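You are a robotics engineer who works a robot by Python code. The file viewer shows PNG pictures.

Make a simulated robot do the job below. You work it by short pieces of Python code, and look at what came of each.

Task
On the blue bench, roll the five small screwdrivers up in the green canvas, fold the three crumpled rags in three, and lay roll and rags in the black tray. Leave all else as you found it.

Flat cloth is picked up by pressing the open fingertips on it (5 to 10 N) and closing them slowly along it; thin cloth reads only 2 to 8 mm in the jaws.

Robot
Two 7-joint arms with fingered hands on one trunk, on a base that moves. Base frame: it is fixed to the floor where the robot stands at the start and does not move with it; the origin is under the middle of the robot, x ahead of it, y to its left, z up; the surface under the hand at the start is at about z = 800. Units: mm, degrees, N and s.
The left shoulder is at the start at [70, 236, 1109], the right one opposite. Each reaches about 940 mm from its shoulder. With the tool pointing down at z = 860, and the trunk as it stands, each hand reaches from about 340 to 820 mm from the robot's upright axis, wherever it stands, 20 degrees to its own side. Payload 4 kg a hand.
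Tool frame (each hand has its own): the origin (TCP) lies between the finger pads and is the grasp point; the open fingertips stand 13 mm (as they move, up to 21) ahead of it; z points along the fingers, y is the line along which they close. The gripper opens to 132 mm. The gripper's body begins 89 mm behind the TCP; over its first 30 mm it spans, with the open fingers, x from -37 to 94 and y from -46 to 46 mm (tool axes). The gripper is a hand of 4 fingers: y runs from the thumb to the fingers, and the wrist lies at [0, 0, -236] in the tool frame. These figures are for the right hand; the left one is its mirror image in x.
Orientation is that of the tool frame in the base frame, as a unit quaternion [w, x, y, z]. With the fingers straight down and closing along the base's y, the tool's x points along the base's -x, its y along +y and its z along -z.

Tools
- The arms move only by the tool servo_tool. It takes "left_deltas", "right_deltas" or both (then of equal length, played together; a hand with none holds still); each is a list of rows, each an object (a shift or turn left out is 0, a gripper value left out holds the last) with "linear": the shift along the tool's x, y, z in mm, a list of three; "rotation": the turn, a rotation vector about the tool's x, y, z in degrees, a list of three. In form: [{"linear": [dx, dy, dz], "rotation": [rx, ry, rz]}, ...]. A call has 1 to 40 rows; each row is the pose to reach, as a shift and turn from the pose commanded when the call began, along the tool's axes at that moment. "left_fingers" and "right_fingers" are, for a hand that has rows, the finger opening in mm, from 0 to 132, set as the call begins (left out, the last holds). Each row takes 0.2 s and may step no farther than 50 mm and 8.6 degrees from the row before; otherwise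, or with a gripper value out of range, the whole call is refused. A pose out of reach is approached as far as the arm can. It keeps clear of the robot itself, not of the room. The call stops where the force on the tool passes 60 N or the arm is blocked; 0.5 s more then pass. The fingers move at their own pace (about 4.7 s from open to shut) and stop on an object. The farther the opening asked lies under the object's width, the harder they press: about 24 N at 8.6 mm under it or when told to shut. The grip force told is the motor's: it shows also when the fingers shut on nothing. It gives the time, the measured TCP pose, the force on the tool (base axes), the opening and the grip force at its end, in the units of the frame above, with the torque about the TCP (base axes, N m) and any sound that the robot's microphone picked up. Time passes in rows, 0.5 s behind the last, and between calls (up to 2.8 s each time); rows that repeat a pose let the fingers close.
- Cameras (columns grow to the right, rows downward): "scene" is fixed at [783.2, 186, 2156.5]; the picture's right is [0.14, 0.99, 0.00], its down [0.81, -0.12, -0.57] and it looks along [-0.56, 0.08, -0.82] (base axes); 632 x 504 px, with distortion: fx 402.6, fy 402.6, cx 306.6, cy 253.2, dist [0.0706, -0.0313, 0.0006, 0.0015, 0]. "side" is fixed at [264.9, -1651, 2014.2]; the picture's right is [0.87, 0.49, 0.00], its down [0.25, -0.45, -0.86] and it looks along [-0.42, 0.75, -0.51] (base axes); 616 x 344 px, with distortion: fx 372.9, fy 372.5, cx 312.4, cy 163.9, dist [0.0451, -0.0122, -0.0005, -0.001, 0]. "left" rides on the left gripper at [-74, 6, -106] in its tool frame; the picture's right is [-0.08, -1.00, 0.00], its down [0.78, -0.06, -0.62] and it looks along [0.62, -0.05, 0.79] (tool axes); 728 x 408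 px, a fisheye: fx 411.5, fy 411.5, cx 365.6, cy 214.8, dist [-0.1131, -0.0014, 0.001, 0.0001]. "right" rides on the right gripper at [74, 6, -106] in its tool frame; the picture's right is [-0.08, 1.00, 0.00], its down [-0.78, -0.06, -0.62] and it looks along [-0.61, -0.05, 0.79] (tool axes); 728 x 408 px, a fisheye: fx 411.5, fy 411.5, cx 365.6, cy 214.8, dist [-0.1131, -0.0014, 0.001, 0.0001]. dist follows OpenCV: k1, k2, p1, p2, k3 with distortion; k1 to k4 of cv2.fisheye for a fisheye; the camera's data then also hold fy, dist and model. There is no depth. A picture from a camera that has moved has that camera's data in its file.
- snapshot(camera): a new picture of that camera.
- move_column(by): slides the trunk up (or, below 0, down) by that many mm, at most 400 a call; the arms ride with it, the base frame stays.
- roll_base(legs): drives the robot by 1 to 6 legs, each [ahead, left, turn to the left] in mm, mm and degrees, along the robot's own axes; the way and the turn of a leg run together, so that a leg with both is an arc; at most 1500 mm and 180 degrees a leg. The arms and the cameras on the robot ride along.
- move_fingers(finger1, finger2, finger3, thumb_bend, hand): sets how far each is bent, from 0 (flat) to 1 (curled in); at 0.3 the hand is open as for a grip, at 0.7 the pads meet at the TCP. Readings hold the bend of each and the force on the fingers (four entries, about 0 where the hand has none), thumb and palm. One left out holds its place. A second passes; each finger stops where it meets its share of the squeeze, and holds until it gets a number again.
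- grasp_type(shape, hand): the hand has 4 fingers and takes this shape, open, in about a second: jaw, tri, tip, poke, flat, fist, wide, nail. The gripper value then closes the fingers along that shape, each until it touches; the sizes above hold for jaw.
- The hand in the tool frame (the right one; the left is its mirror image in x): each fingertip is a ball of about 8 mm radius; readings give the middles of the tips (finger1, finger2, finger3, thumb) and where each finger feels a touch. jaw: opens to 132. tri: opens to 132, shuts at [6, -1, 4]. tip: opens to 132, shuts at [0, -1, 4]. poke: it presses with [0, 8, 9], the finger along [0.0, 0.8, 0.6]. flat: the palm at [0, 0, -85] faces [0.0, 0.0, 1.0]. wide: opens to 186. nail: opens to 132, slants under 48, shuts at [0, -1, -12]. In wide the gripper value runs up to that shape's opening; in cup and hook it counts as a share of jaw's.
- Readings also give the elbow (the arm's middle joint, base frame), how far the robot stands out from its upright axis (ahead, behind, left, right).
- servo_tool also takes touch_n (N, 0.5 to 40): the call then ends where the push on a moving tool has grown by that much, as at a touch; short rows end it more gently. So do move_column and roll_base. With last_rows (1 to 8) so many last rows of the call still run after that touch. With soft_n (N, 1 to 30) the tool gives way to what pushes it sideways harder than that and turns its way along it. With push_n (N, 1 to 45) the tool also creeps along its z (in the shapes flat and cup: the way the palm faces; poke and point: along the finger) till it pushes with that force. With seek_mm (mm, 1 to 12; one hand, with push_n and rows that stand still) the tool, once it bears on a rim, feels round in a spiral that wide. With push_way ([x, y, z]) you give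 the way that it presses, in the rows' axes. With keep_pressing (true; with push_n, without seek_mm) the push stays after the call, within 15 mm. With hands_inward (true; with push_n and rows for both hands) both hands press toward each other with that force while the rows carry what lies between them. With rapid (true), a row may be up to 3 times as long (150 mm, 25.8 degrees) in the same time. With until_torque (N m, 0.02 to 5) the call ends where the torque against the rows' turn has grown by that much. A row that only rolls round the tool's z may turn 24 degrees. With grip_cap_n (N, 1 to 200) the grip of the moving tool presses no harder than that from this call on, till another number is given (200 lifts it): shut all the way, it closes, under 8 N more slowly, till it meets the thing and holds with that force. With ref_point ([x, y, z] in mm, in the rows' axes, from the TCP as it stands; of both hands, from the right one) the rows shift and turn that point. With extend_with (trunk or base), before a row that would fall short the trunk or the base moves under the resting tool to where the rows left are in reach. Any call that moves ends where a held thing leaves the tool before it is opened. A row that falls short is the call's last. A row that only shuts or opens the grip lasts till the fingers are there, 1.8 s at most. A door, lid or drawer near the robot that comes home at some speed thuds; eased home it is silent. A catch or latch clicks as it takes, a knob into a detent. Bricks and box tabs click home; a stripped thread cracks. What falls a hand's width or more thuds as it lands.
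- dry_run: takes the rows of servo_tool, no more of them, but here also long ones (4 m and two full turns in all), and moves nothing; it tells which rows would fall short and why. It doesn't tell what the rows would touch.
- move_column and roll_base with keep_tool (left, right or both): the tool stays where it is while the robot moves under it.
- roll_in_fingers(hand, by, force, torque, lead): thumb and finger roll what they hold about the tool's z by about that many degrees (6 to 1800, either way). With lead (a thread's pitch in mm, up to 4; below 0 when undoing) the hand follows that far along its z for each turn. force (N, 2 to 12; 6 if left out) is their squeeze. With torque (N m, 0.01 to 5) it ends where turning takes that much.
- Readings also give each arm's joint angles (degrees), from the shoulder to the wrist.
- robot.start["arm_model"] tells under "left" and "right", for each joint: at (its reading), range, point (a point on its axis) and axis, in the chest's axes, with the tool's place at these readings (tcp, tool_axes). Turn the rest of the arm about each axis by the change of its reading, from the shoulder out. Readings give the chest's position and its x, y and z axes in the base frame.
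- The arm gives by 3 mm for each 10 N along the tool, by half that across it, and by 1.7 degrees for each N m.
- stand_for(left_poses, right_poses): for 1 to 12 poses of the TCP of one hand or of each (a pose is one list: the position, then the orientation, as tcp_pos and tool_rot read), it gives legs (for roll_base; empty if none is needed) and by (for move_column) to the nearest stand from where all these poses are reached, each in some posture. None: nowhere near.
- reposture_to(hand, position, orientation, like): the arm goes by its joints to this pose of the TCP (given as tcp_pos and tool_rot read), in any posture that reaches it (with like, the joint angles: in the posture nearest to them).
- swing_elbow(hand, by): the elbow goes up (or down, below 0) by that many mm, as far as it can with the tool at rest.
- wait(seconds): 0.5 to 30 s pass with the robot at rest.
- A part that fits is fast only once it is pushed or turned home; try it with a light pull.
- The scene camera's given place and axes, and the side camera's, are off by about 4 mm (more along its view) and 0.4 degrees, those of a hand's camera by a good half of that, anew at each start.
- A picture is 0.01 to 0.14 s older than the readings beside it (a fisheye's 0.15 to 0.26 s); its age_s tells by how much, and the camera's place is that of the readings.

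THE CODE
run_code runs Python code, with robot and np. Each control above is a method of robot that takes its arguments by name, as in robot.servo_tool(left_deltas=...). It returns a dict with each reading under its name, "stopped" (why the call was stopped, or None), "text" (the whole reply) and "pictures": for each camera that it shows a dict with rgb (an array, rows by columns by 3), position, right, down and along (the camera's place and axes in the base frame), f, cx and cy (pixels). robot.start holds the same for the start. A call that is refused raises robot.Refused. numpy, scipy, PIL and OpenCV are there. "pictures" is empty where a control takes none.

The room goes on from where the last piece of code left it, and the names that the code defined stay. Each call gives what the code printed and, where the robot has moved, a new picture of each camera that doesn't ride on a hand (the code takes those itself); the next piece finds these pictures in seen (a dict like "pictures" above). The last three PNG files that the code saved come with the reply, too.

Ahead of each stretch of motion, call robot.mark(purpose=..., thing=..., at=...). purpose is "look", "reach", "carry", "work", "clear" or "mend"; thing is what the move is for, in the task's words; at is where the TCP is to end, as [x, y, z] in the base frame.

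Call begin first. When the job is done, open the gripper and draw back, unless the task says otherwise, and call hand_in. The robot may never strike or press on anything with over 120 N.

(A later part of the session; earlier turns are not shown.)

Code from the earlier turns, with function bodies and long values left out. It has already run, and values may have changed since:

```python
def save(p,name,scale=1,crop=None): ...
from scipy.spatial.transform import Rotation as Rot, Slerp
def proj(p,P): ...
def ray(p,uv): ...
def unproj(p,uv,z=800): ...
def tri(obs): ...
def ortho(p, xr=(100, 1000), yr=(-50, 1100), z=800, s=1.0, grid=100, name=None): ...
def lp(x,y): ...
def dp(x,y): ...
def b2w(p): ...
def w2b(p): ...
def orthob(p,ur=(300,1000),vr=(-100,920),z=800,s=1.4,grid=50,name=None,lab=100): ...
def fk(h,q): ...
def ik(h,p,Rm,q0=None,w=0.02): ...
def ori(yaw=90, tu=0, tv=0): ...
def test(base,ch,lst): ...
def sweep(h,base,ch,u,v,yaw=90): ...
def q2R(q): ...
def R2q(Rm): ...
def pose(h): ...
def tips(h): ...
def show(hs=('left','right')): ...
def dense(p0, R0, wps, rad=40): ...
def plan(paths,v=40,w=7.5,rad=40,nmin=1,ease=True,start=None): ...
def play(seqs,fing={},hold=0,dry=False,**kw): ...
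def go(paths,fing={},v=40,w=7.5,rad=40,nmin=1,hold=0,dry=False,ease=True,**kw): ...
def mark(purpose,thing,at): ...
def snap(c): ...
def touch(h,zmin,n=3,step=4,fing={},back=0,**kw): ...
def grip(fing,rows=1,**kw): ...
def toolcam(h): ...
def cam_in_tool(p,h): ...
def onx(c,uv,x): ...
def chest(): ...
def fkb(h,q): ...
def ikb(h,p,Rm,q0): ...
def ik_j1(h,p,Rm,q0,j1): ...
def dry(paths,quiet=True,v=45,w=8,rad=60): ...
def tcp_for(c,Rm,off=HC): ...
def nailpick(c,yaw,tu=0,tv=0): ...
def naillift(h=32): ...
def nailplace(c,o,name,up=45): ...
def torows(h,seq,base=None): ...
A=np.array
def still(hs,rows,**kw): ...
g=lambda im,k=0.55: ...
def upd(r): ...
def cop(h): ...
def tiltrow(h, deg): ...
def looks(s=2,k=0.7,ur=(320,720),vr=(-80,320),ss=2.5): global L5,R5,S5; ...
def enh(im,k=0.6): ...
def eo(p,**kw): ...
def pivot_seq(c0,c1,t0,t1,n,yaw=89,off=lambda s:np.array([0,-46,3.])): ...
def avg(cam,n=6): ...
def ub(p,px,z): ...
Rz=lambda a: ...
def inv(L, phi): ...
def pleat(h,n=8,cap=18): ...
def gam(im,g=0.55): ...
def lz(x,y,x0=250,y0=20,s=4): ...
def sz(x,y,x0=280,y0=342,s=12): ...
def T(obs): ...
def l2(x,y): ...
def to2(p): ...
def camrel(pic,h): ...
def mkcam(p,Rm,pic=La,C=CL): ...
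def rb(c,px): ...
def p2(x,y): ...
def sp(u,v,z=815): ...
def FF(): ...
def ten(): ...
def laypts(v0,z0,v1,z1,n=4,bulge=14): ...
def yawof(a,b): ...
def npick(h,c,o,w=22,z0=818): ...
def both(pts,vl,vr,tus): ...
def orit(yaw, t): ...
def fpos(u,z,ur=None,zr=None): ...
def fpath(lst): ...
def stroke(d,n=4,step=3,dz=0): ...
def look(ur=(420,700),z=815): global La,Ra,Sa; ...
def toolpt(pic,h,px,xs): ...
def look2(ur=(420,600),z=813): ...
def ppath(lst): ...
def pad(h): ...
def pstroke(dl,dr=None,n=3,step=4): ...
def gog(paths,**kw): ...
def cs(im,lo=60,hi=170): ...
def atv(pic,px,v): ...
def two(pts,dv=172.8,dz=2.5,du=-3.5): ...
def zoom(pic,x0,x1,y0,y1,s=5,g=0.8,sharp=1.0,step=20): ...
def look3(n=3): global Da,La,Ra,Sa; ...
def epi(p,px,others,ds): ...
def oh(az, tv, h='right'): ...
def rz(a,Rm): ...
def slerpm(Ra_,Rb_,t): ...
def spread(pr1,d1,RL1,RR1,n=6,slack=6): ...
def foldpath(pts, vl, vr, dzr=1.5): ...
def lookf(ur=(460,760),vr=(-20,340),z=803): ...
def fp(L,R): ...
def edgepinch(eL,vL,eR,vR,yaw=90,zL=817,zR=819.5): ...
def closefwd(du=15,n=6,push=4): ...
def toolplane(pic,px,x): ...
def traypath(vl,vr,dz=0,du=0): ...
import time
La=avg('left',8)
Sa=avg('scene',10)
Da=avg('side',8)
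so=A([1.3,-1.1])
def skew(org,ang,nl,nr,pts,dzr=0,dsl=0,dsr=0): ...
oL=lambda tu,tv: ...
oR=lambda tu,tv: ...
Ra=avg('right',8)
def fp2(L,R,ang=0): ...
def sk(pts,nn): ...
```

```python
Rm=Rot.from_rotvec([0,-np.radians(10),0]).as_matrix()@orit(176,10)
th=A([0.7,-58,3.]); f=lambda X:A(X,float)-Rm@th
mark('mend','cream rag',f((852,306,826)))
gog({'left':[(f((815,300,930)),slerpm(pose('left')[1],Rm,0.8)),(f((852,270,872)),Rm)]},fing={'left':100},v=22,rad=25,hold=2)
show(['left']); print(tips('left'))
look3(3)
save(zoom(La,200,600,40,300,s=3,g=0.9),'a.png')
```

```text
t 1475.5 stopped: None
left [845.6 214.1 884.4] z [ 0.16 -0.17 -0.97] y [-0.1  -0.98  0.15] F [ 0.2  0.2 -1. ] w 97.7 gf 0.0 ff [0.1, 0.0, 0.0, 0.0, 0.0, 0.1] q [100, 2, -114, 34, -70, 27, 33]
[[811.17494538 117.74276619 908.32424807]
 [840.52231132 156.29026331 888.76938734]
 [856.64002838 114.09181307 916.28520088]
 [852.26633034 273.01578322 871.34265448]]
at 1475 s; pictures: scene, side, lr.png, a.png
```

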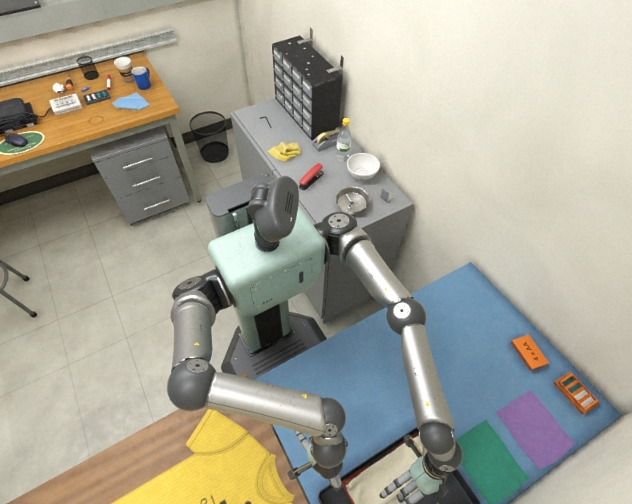

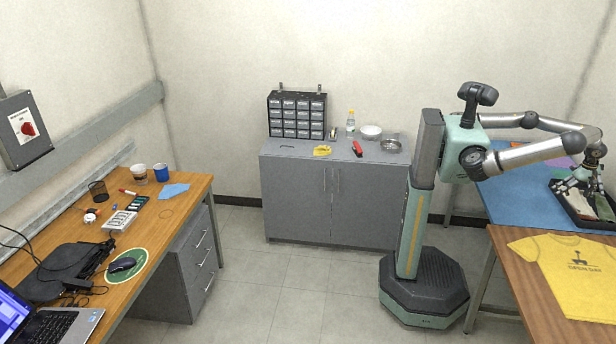

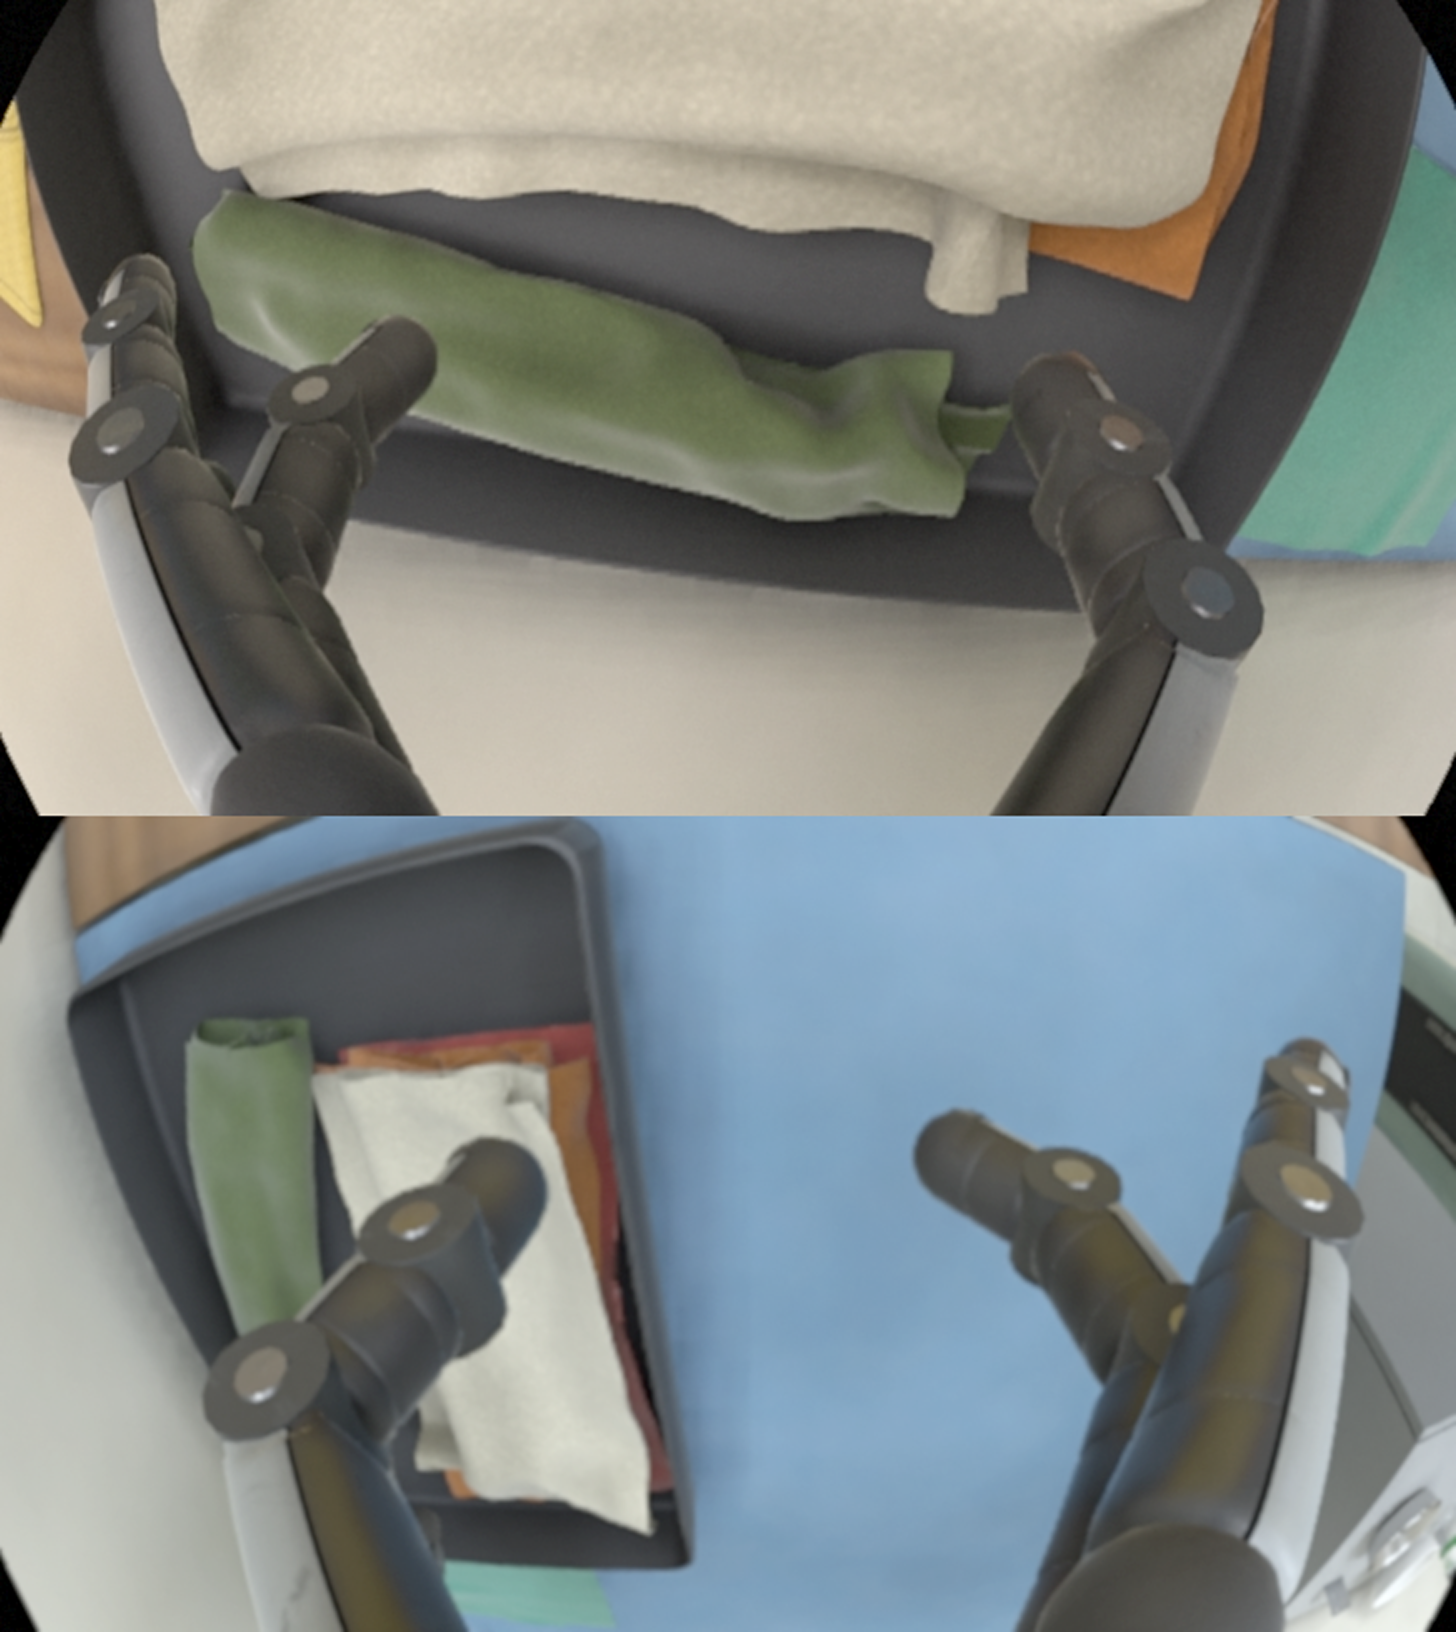

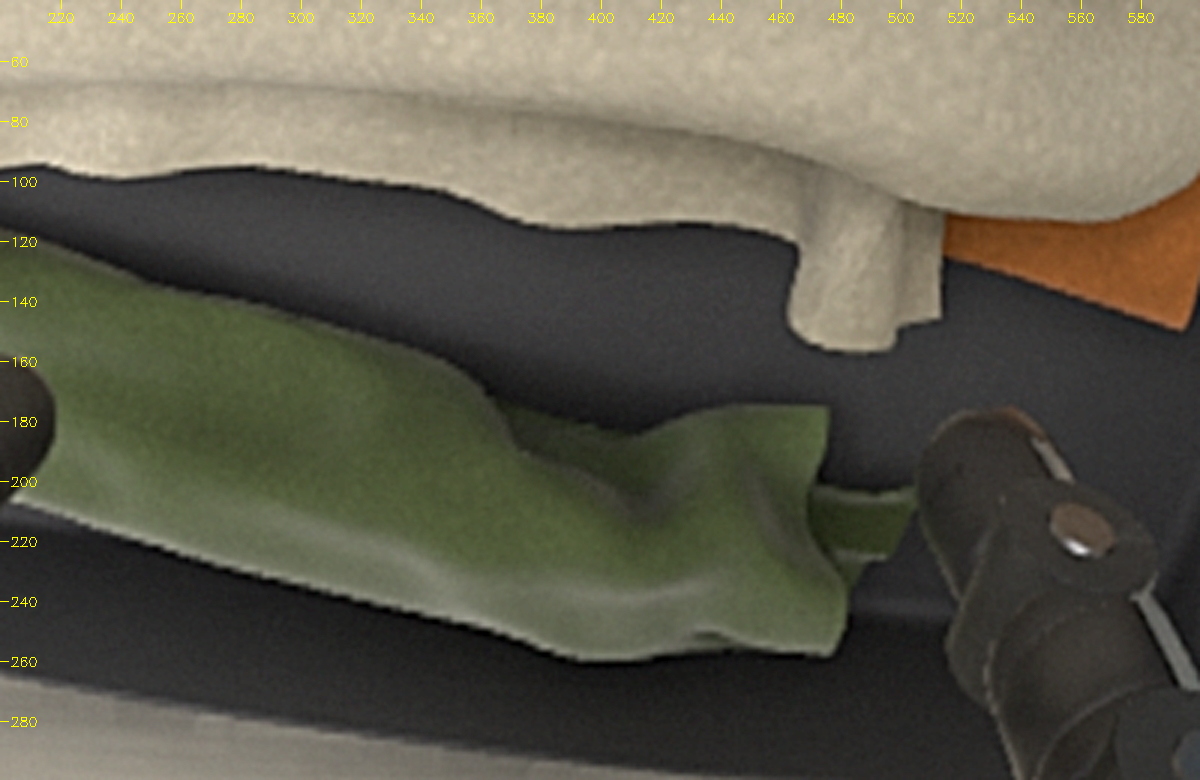

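```python
print([ub(La,p,818) for p in [(514,145),(514,112),(499,148),(501,110)]])
p,Rm=pose('left'); th=(tips('left')[3]-p)@Rm; f=lambda X:A(X,float)-Rm@th
foot=ub(La,(514,122),819); print(foot)
vv=foot[1]-6
gog({'left':[(f((851,vv+5,846)),Rm),(f((851,vv+1,831)),Rm)]},v=7,rad=5)
still(['left'],6,push_n=2.5)
show(['left']); print(tips('left')[3])
look3(2)
```

```text
[array([868.4, 273.6, 818. ]), array([849.8, 270.1, 818. ]), array([871.5, 266.5, 818. ]), array([849.8, 263.8, 818. ])]
[854.6 270.8 819. ]
t 1478.9 stopped: None
left [844.8 204.5 835.1] z [ 0.16 -0.17 -0.97] y [-0.1  -0.98  0.15] F [ 0.2  0.2 -1.2] w 97.7 gf 0.0 ff [0.1, 0.0, 0.2, 0.0, 0.0, 0.1] q [95, 1, -114, 33, -67, 25, 34]
[851.46596627 263.48901712 822.16988495]
at 1479 s; pictures: scene, side, lr.png
```

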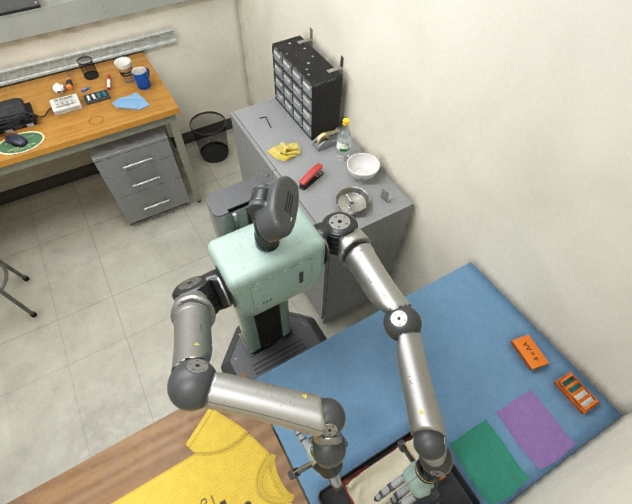

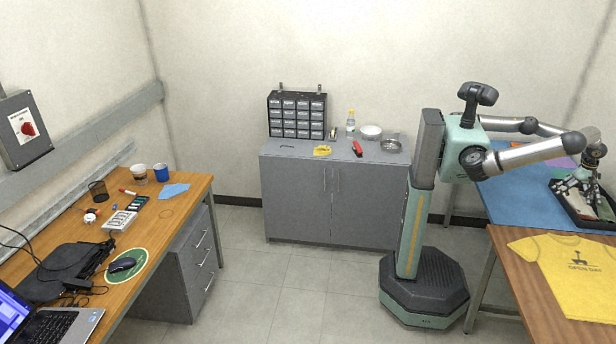

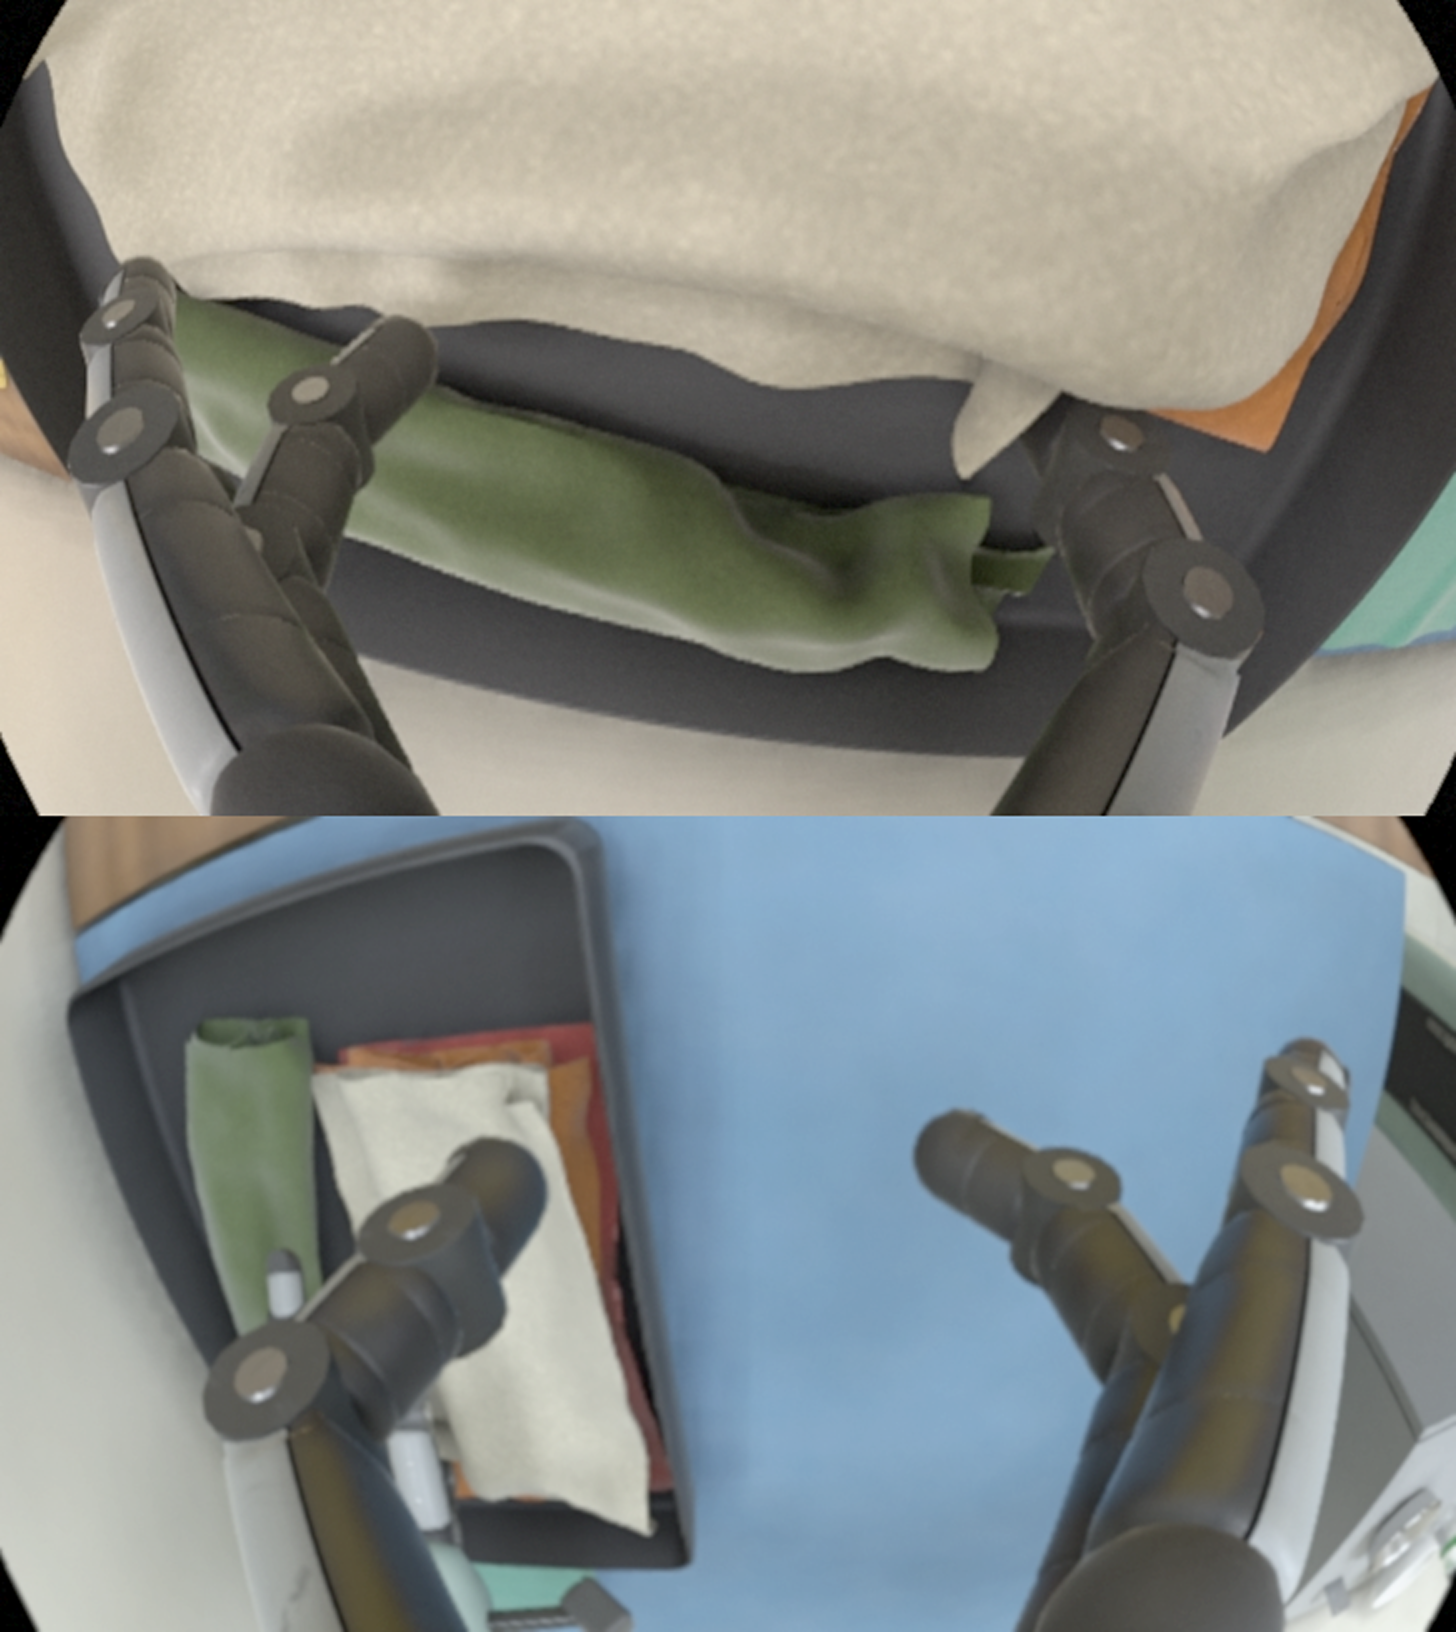

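```python
still(['left'],4,push_n=2.5)
show(['left']); print(tips('left')[3])
p,Rm=pose('left')
play({'left':[(p+A([-0.5*k/10,4.2*k,0]),Rm) for k in range(1,11)]},{},hold=1,push_n=2.0)
show(['left']); print(tips('left')[3])
look3(2)
```

```text
t 1480.0 stopped: None
left [846.7 203.5 829.4] z [ 0.16 -0.17 -0.97] y [-0.1  -0.98  0.15] F [-0.   0.4 -0.1] w 97.7 gf 0.0 ff [0.0, 0.1, 0.1, 0.0, 0.0, 0.0] q [94, 0, -115, 31, -66, 26, 33]
[853.31535888 262.44990838 816.46988495]
t 1482.7 stopped: None
left [846.1 244.8 827.5] z [ 0.16 -0.16 -0.97] y [-0.1  -0.98  0.14] F [ 0.2 -2.1  5.2] w 99.2 gf 0.1 ff [0.1, 0.0, 0.0, 0.2, 0.0, 0.0] q [95, 6, -113, 37, -66, 23, 32]
[852.82769394 303.85015586 815.03401551]
at 1483 s; pictures: scene, side, lr.png
```

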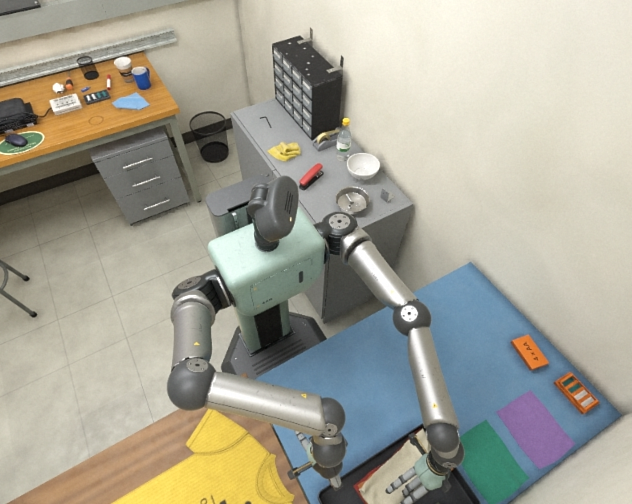

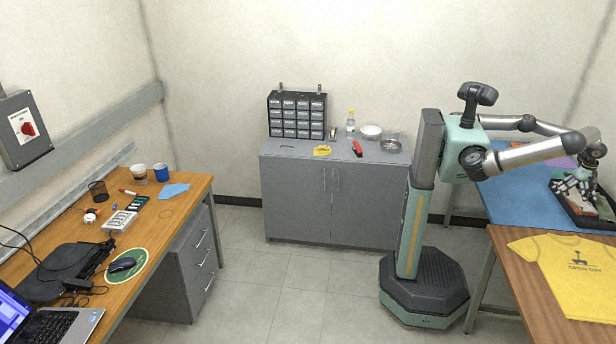

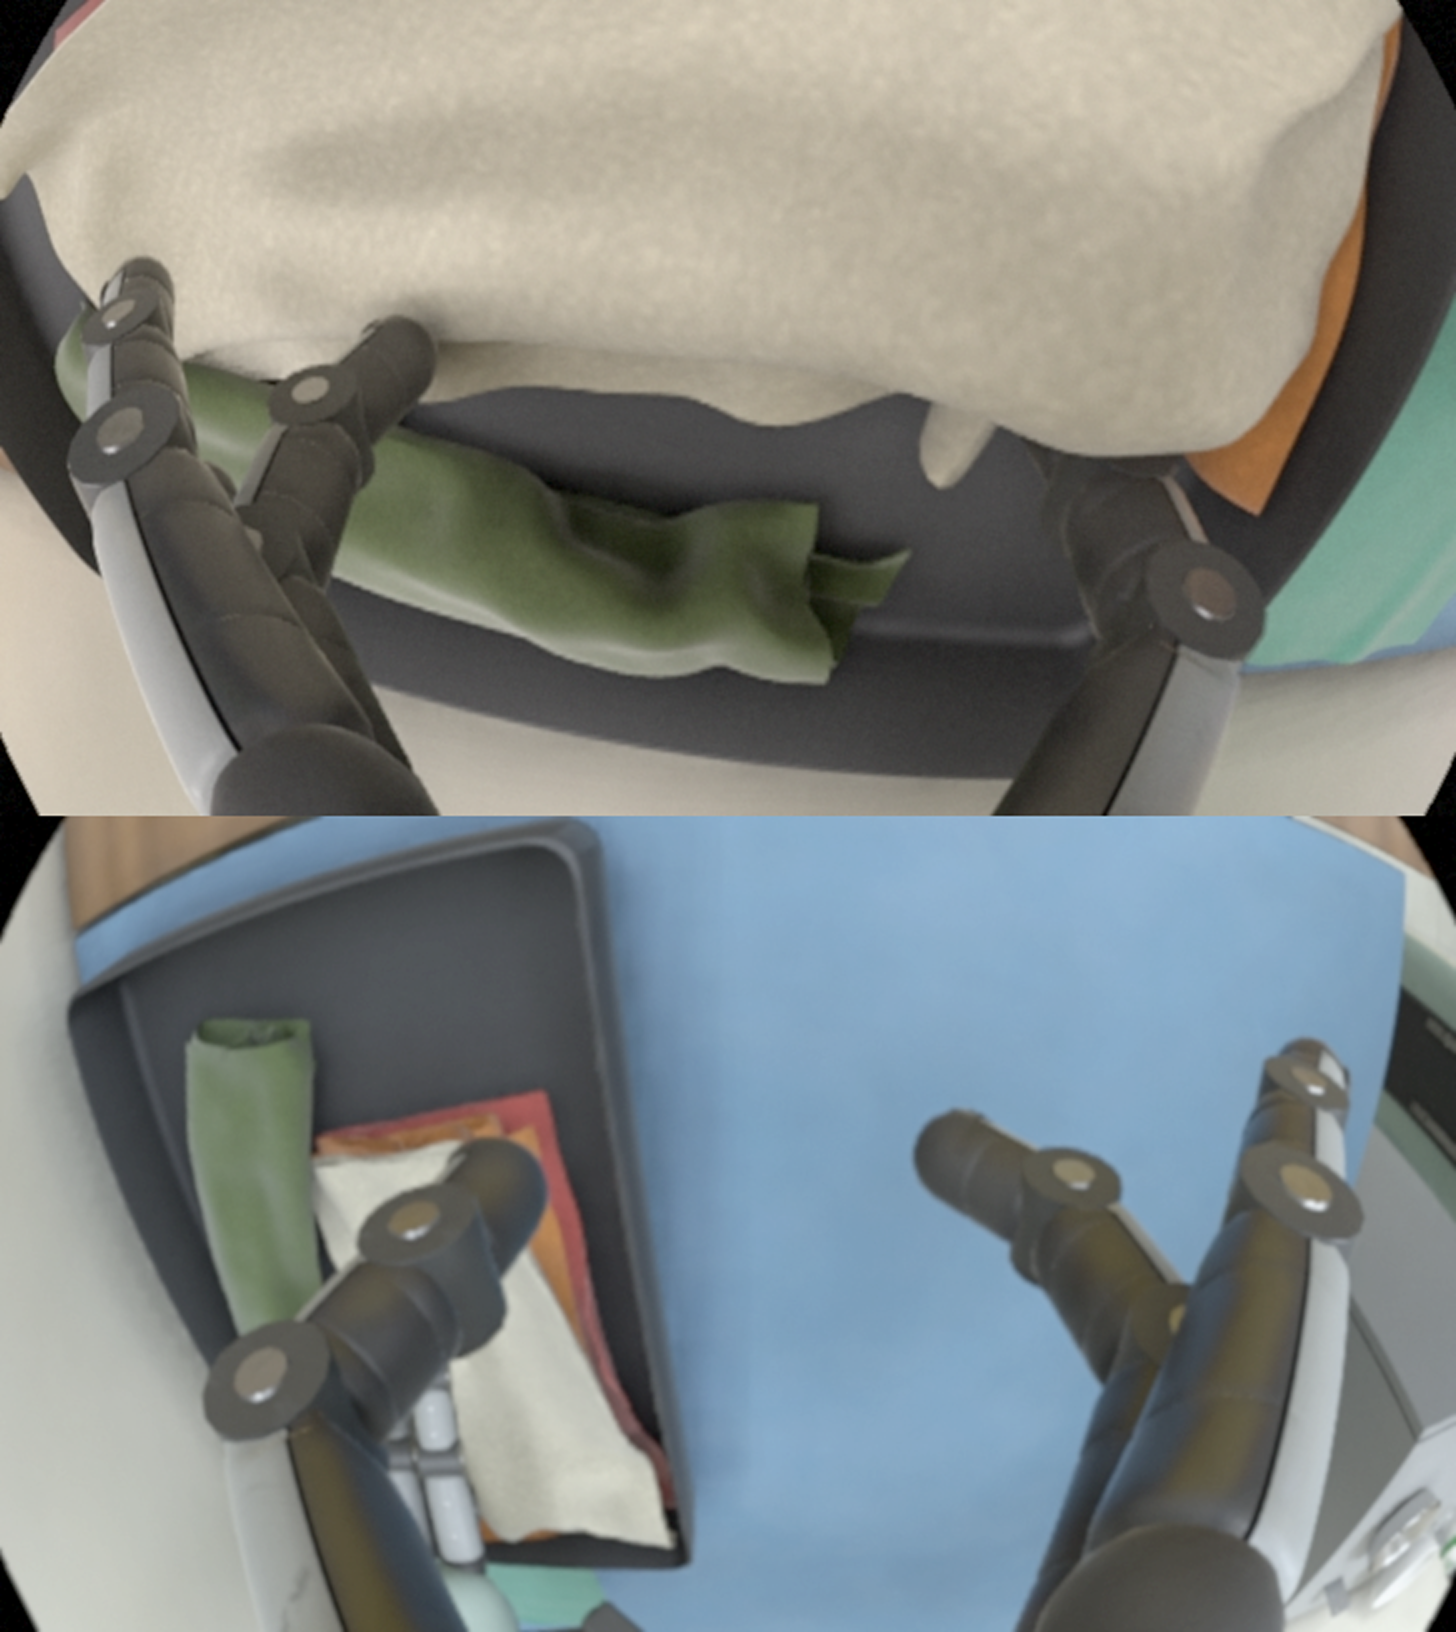

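```python
p,Rm=pose('left'); tp=tips('left'); print(tp)
th=(tp[3]-p)@Rm; X=tp[3]+A([0,0,1.0])
best=None
for sgn in (1,-1):
    R2=Rm@Rot.from_rotvec([np.radians(6.5*sgn),0,0]).as_matrix(); p2_=X-R2@th; fz=(p2_+R2@((tp[1]-p)@Rm))[2]
    print(sgn,fz)
    if best is None or fz<best[0]: best=(fz,p2_,R2)
_,pn,R2=best
play({'left':[((p+pn)/2,slerpm(Rm,R2,0.5)),(pn,R2)]},{},hold=1)
show(['left'])
still(['left'],4,push_n=6)
show(['left']); print(tips('left')); print(cop('left'))
look3(2)
```

```text
[[811.40299275 148.279874   850.35725906]
 [840.87696876 186.97759096 831.29574179]
 [856.82968015 144.49955276 858.47546346]
 [852.82769394 303.85015586 815.03401551]]
1 819.0998214363251
-1 845.2823724641644
t 1483.8 stopped: None
left [847.3 243.8 821.4] z [ 0.17 -0.05 -0.98] y [-0.08 -1.    0.04] F [ 0.1 -1.   2.8] w 98.8 gf 0.1 ff [0.1, 0.0, 0.0, 0.1, 0.0, 0.0] q [95, 1, -117, 32, -68, 22, 33]
t 1484.8 stopped: None
left [847.7 243.7 821.1] z [ 0.17 -0.05 -0.98] y [-0.08 -1.    0.04] F [-0.4 -0.5  6.3] w 101.8 gf 0.1 ff [0.0, 0.0, 0.0, 0.0, 0.0, 0.1] q [94, 1, -117, 32, -68, 22, 32]
[[814.6882586  144.76439635 833.53814417]
 [843.41018611 185.8103429  817.50595306]
 [859.50555888 139.83410979 841.72361118]
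 [853.23448004 303.6290416  815.85444255]]
(array([-0.4, -0.5,  6.3]), array([ 0.1  , -0.018,  0.   ]), array([ 3., 16.]))
at 1485 s; pictures: scene, side, lr.png
```

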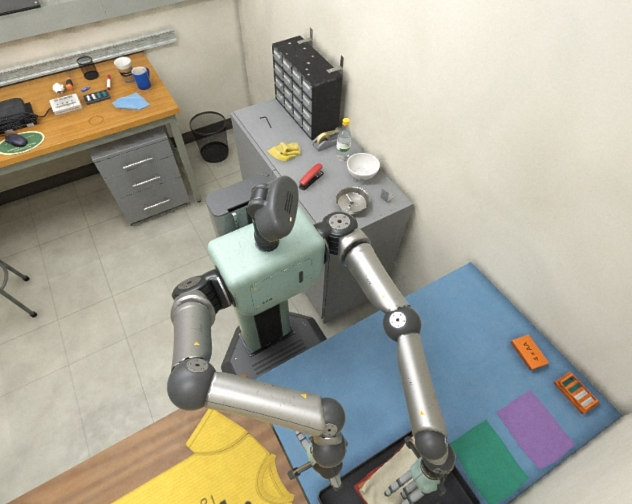

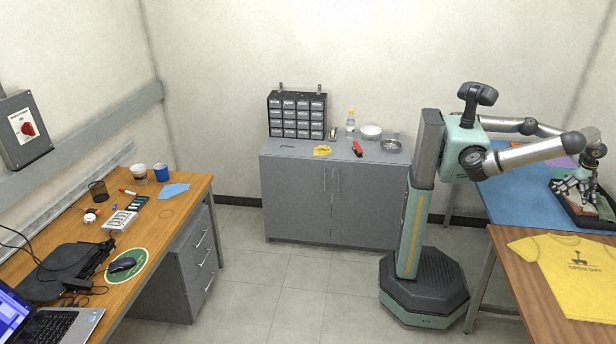

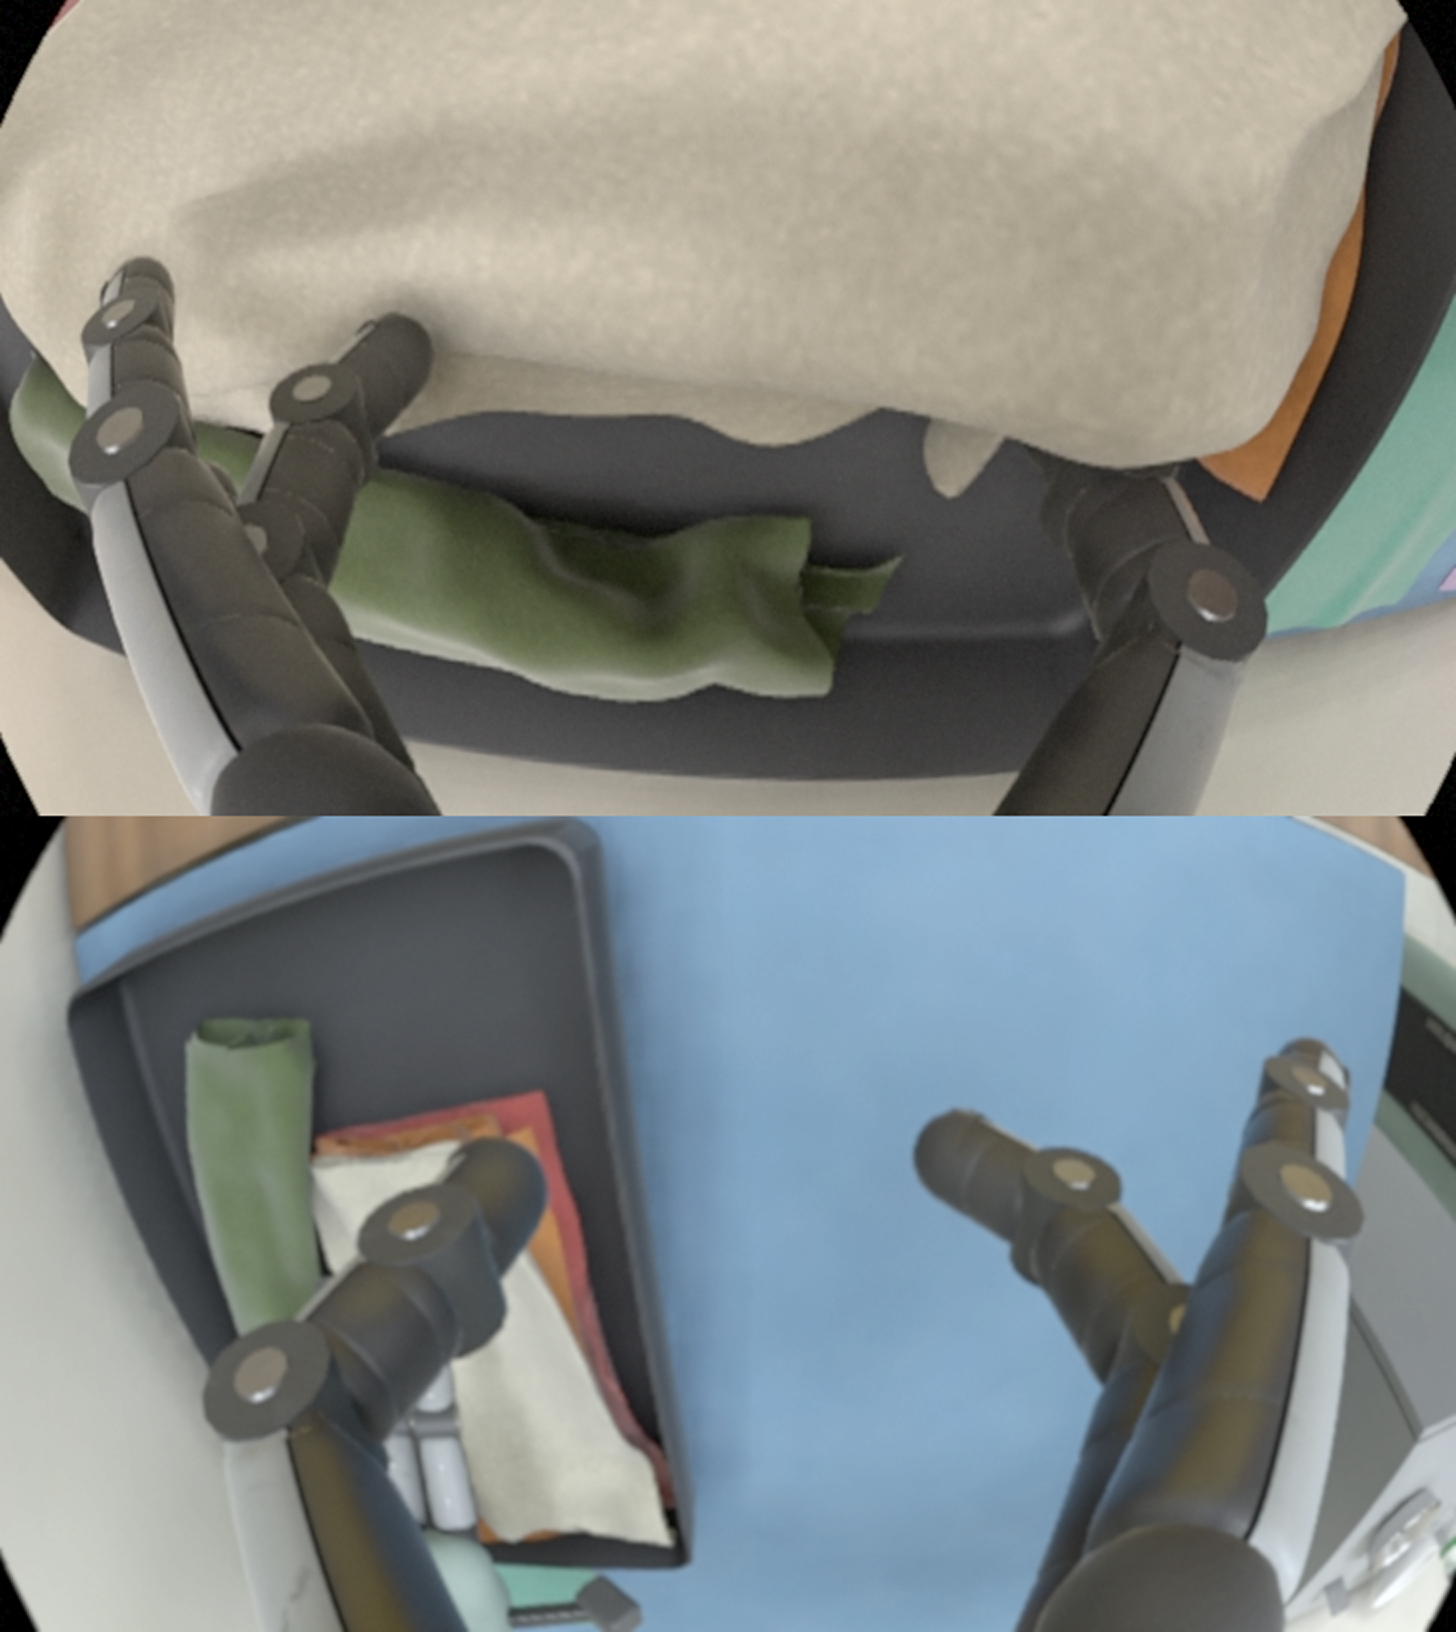

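```python
p,Rm=pose('left')
R2=Rm@Rot.from_rotvec([np.radians(1.8),0,0]).as_matrix()
d=A([0,-1.,0])
seq=[(p+d*16*k/6+A([0,0,-0.8]),slerpm(Rm,R2,min(1,k/2))) for k in range(1,7)]
play({'left':seq},{'left':132},hold=2,push_n=6)
show(['left']); print(tips('left')); print(cop('left'))
look3(2)
```

```text
t 1487.1 stopped: None
left [849.6 227.3 818.8] z [ 0.17 -0.03 -0.98] y [-0.08 -1.    0.02] F [-1.3  0.4  7.3] w 131.9 gf 0.0 ff [0.1, 0.0, 0.1, 0.1, 0.0, 0.0] q [93, -6, -122, 24, -68, 27, 32]
[[817.4067213  127.85110387 829.07465858]
 [844.82639311 150.52909003 816.17580044]
 [862.27158228 123.10636389 837.10782054]
 [855.69220035 303.54788171 814.96599634]]
(array([-1.3,  0.4,  7.3]), array([-0.256,  0.003, -0.03 ]), array([ -0., -35.]))
at 1487 s; pictures: scene, side, lr.png
```

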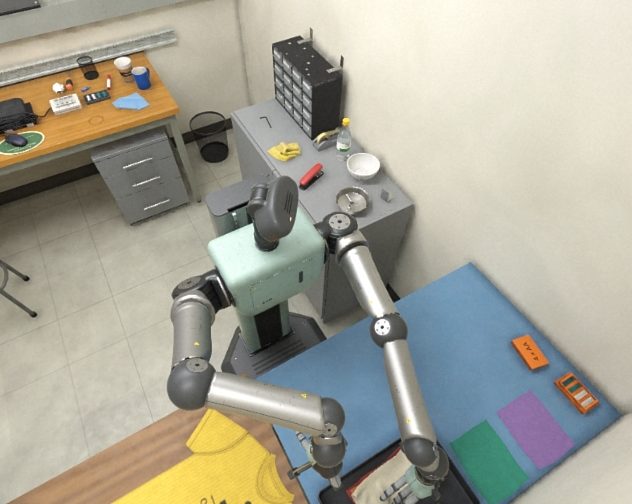

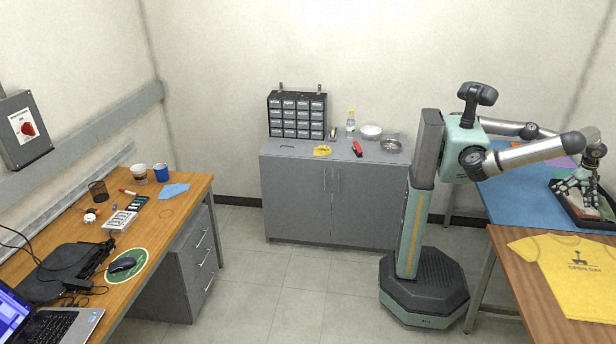

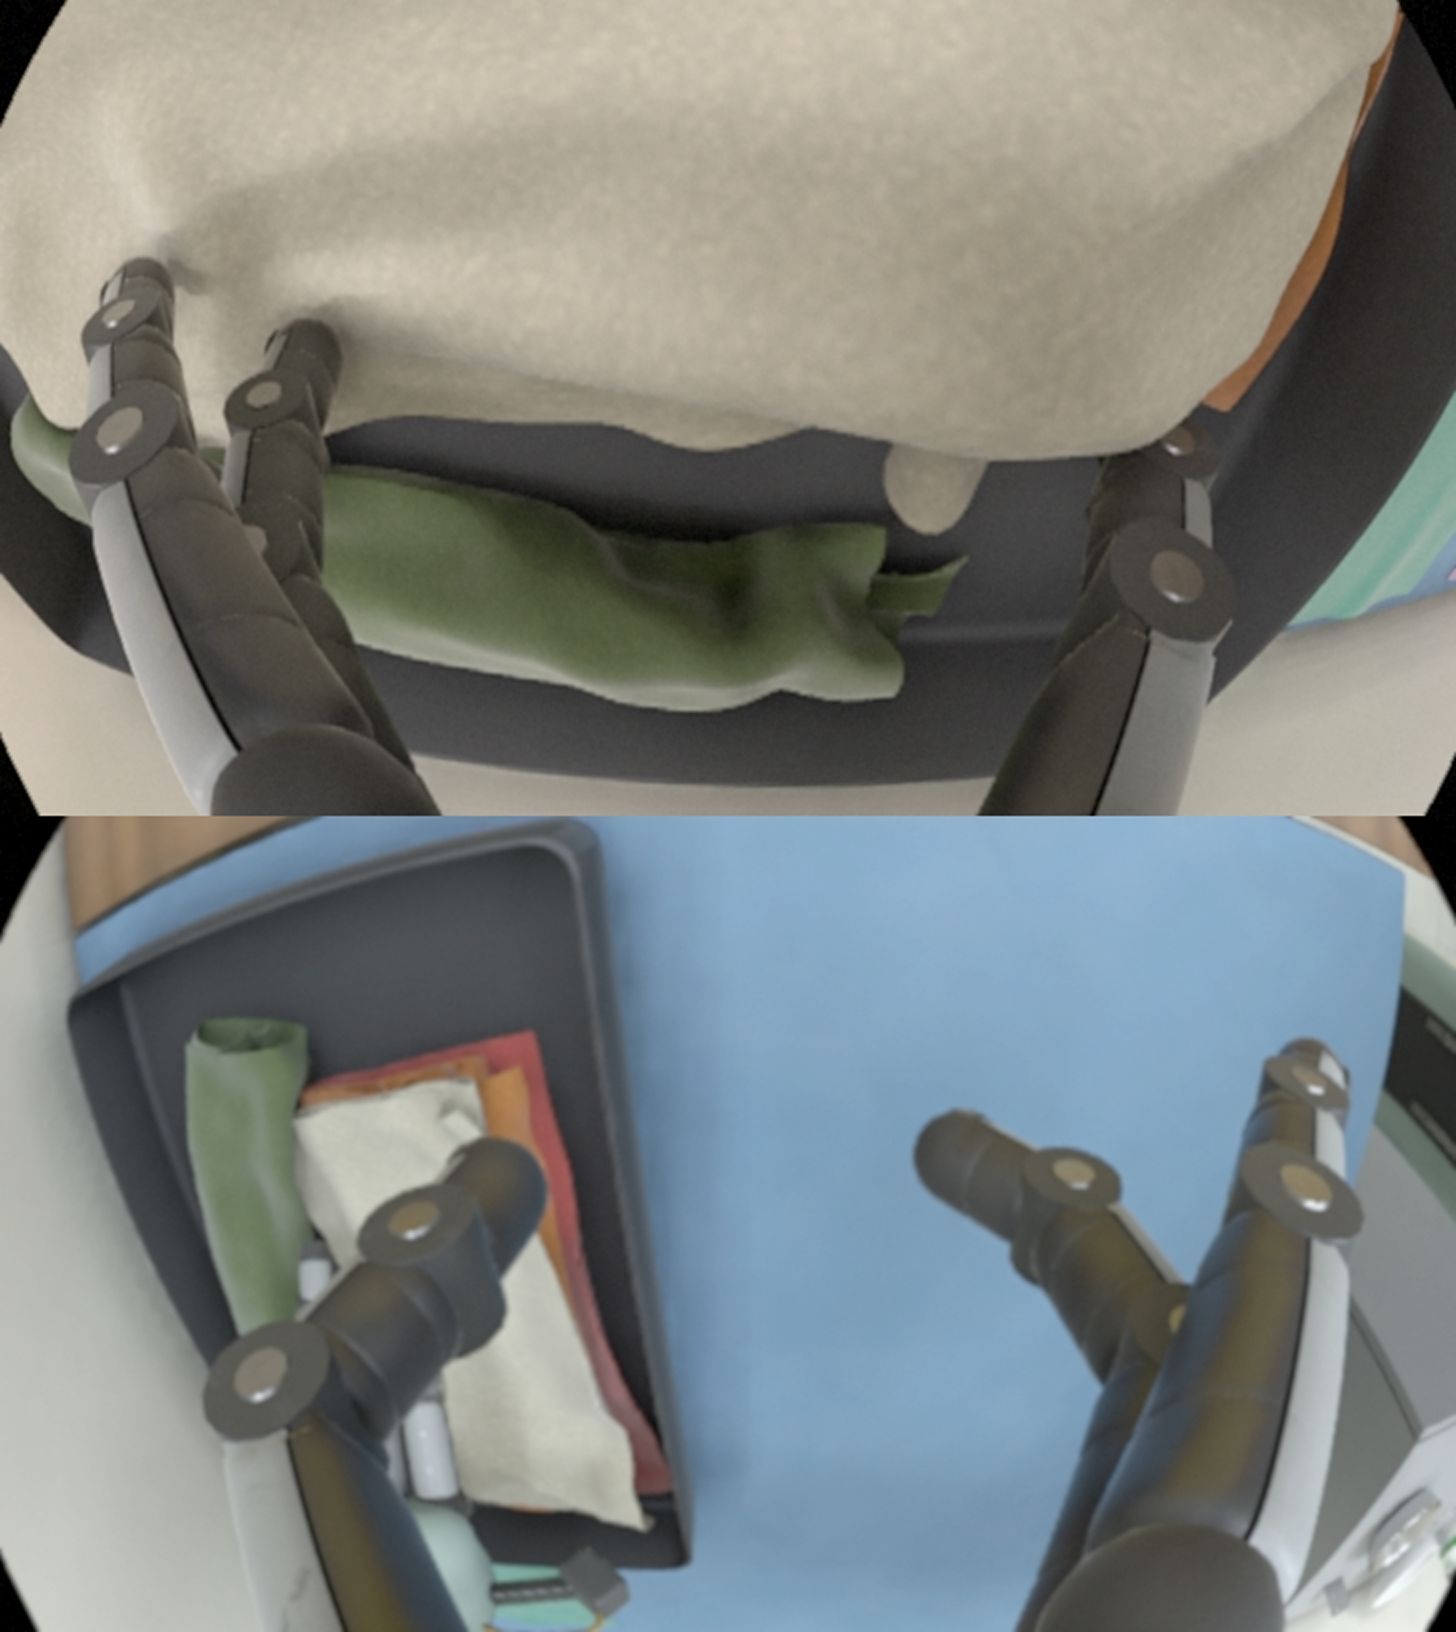

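```python
p,Rm=pose('left')
gog({'left':[(p+A([-2,0,25]),Rm),(p+A([-8,22,62]),Rm)]},v=12,rad=10,hold=2,fing={'left':132})
look3(3)
save(gam(eo(Sa,ur=(690,990),vr=(-40,380),z=818,s=3,grid=20),0.9),'a.png')
show(['left'])
```

```text
t 1489.2 stopped: None
left [840.2 249.  877.2] z [ 0.17 -0.03 -0.99] y [-0.08 -1.    0.01] F [ 0.4  0.1 -1. ] w 131.9 gf 0.0 ff [0.0, 0.0, 0.0, 0.0, 0.1, 0.1] q [100, 3, -114, 37, -74, 20, 33]
at 1489 s; pictures: scene, side, lr.png, a.png
```

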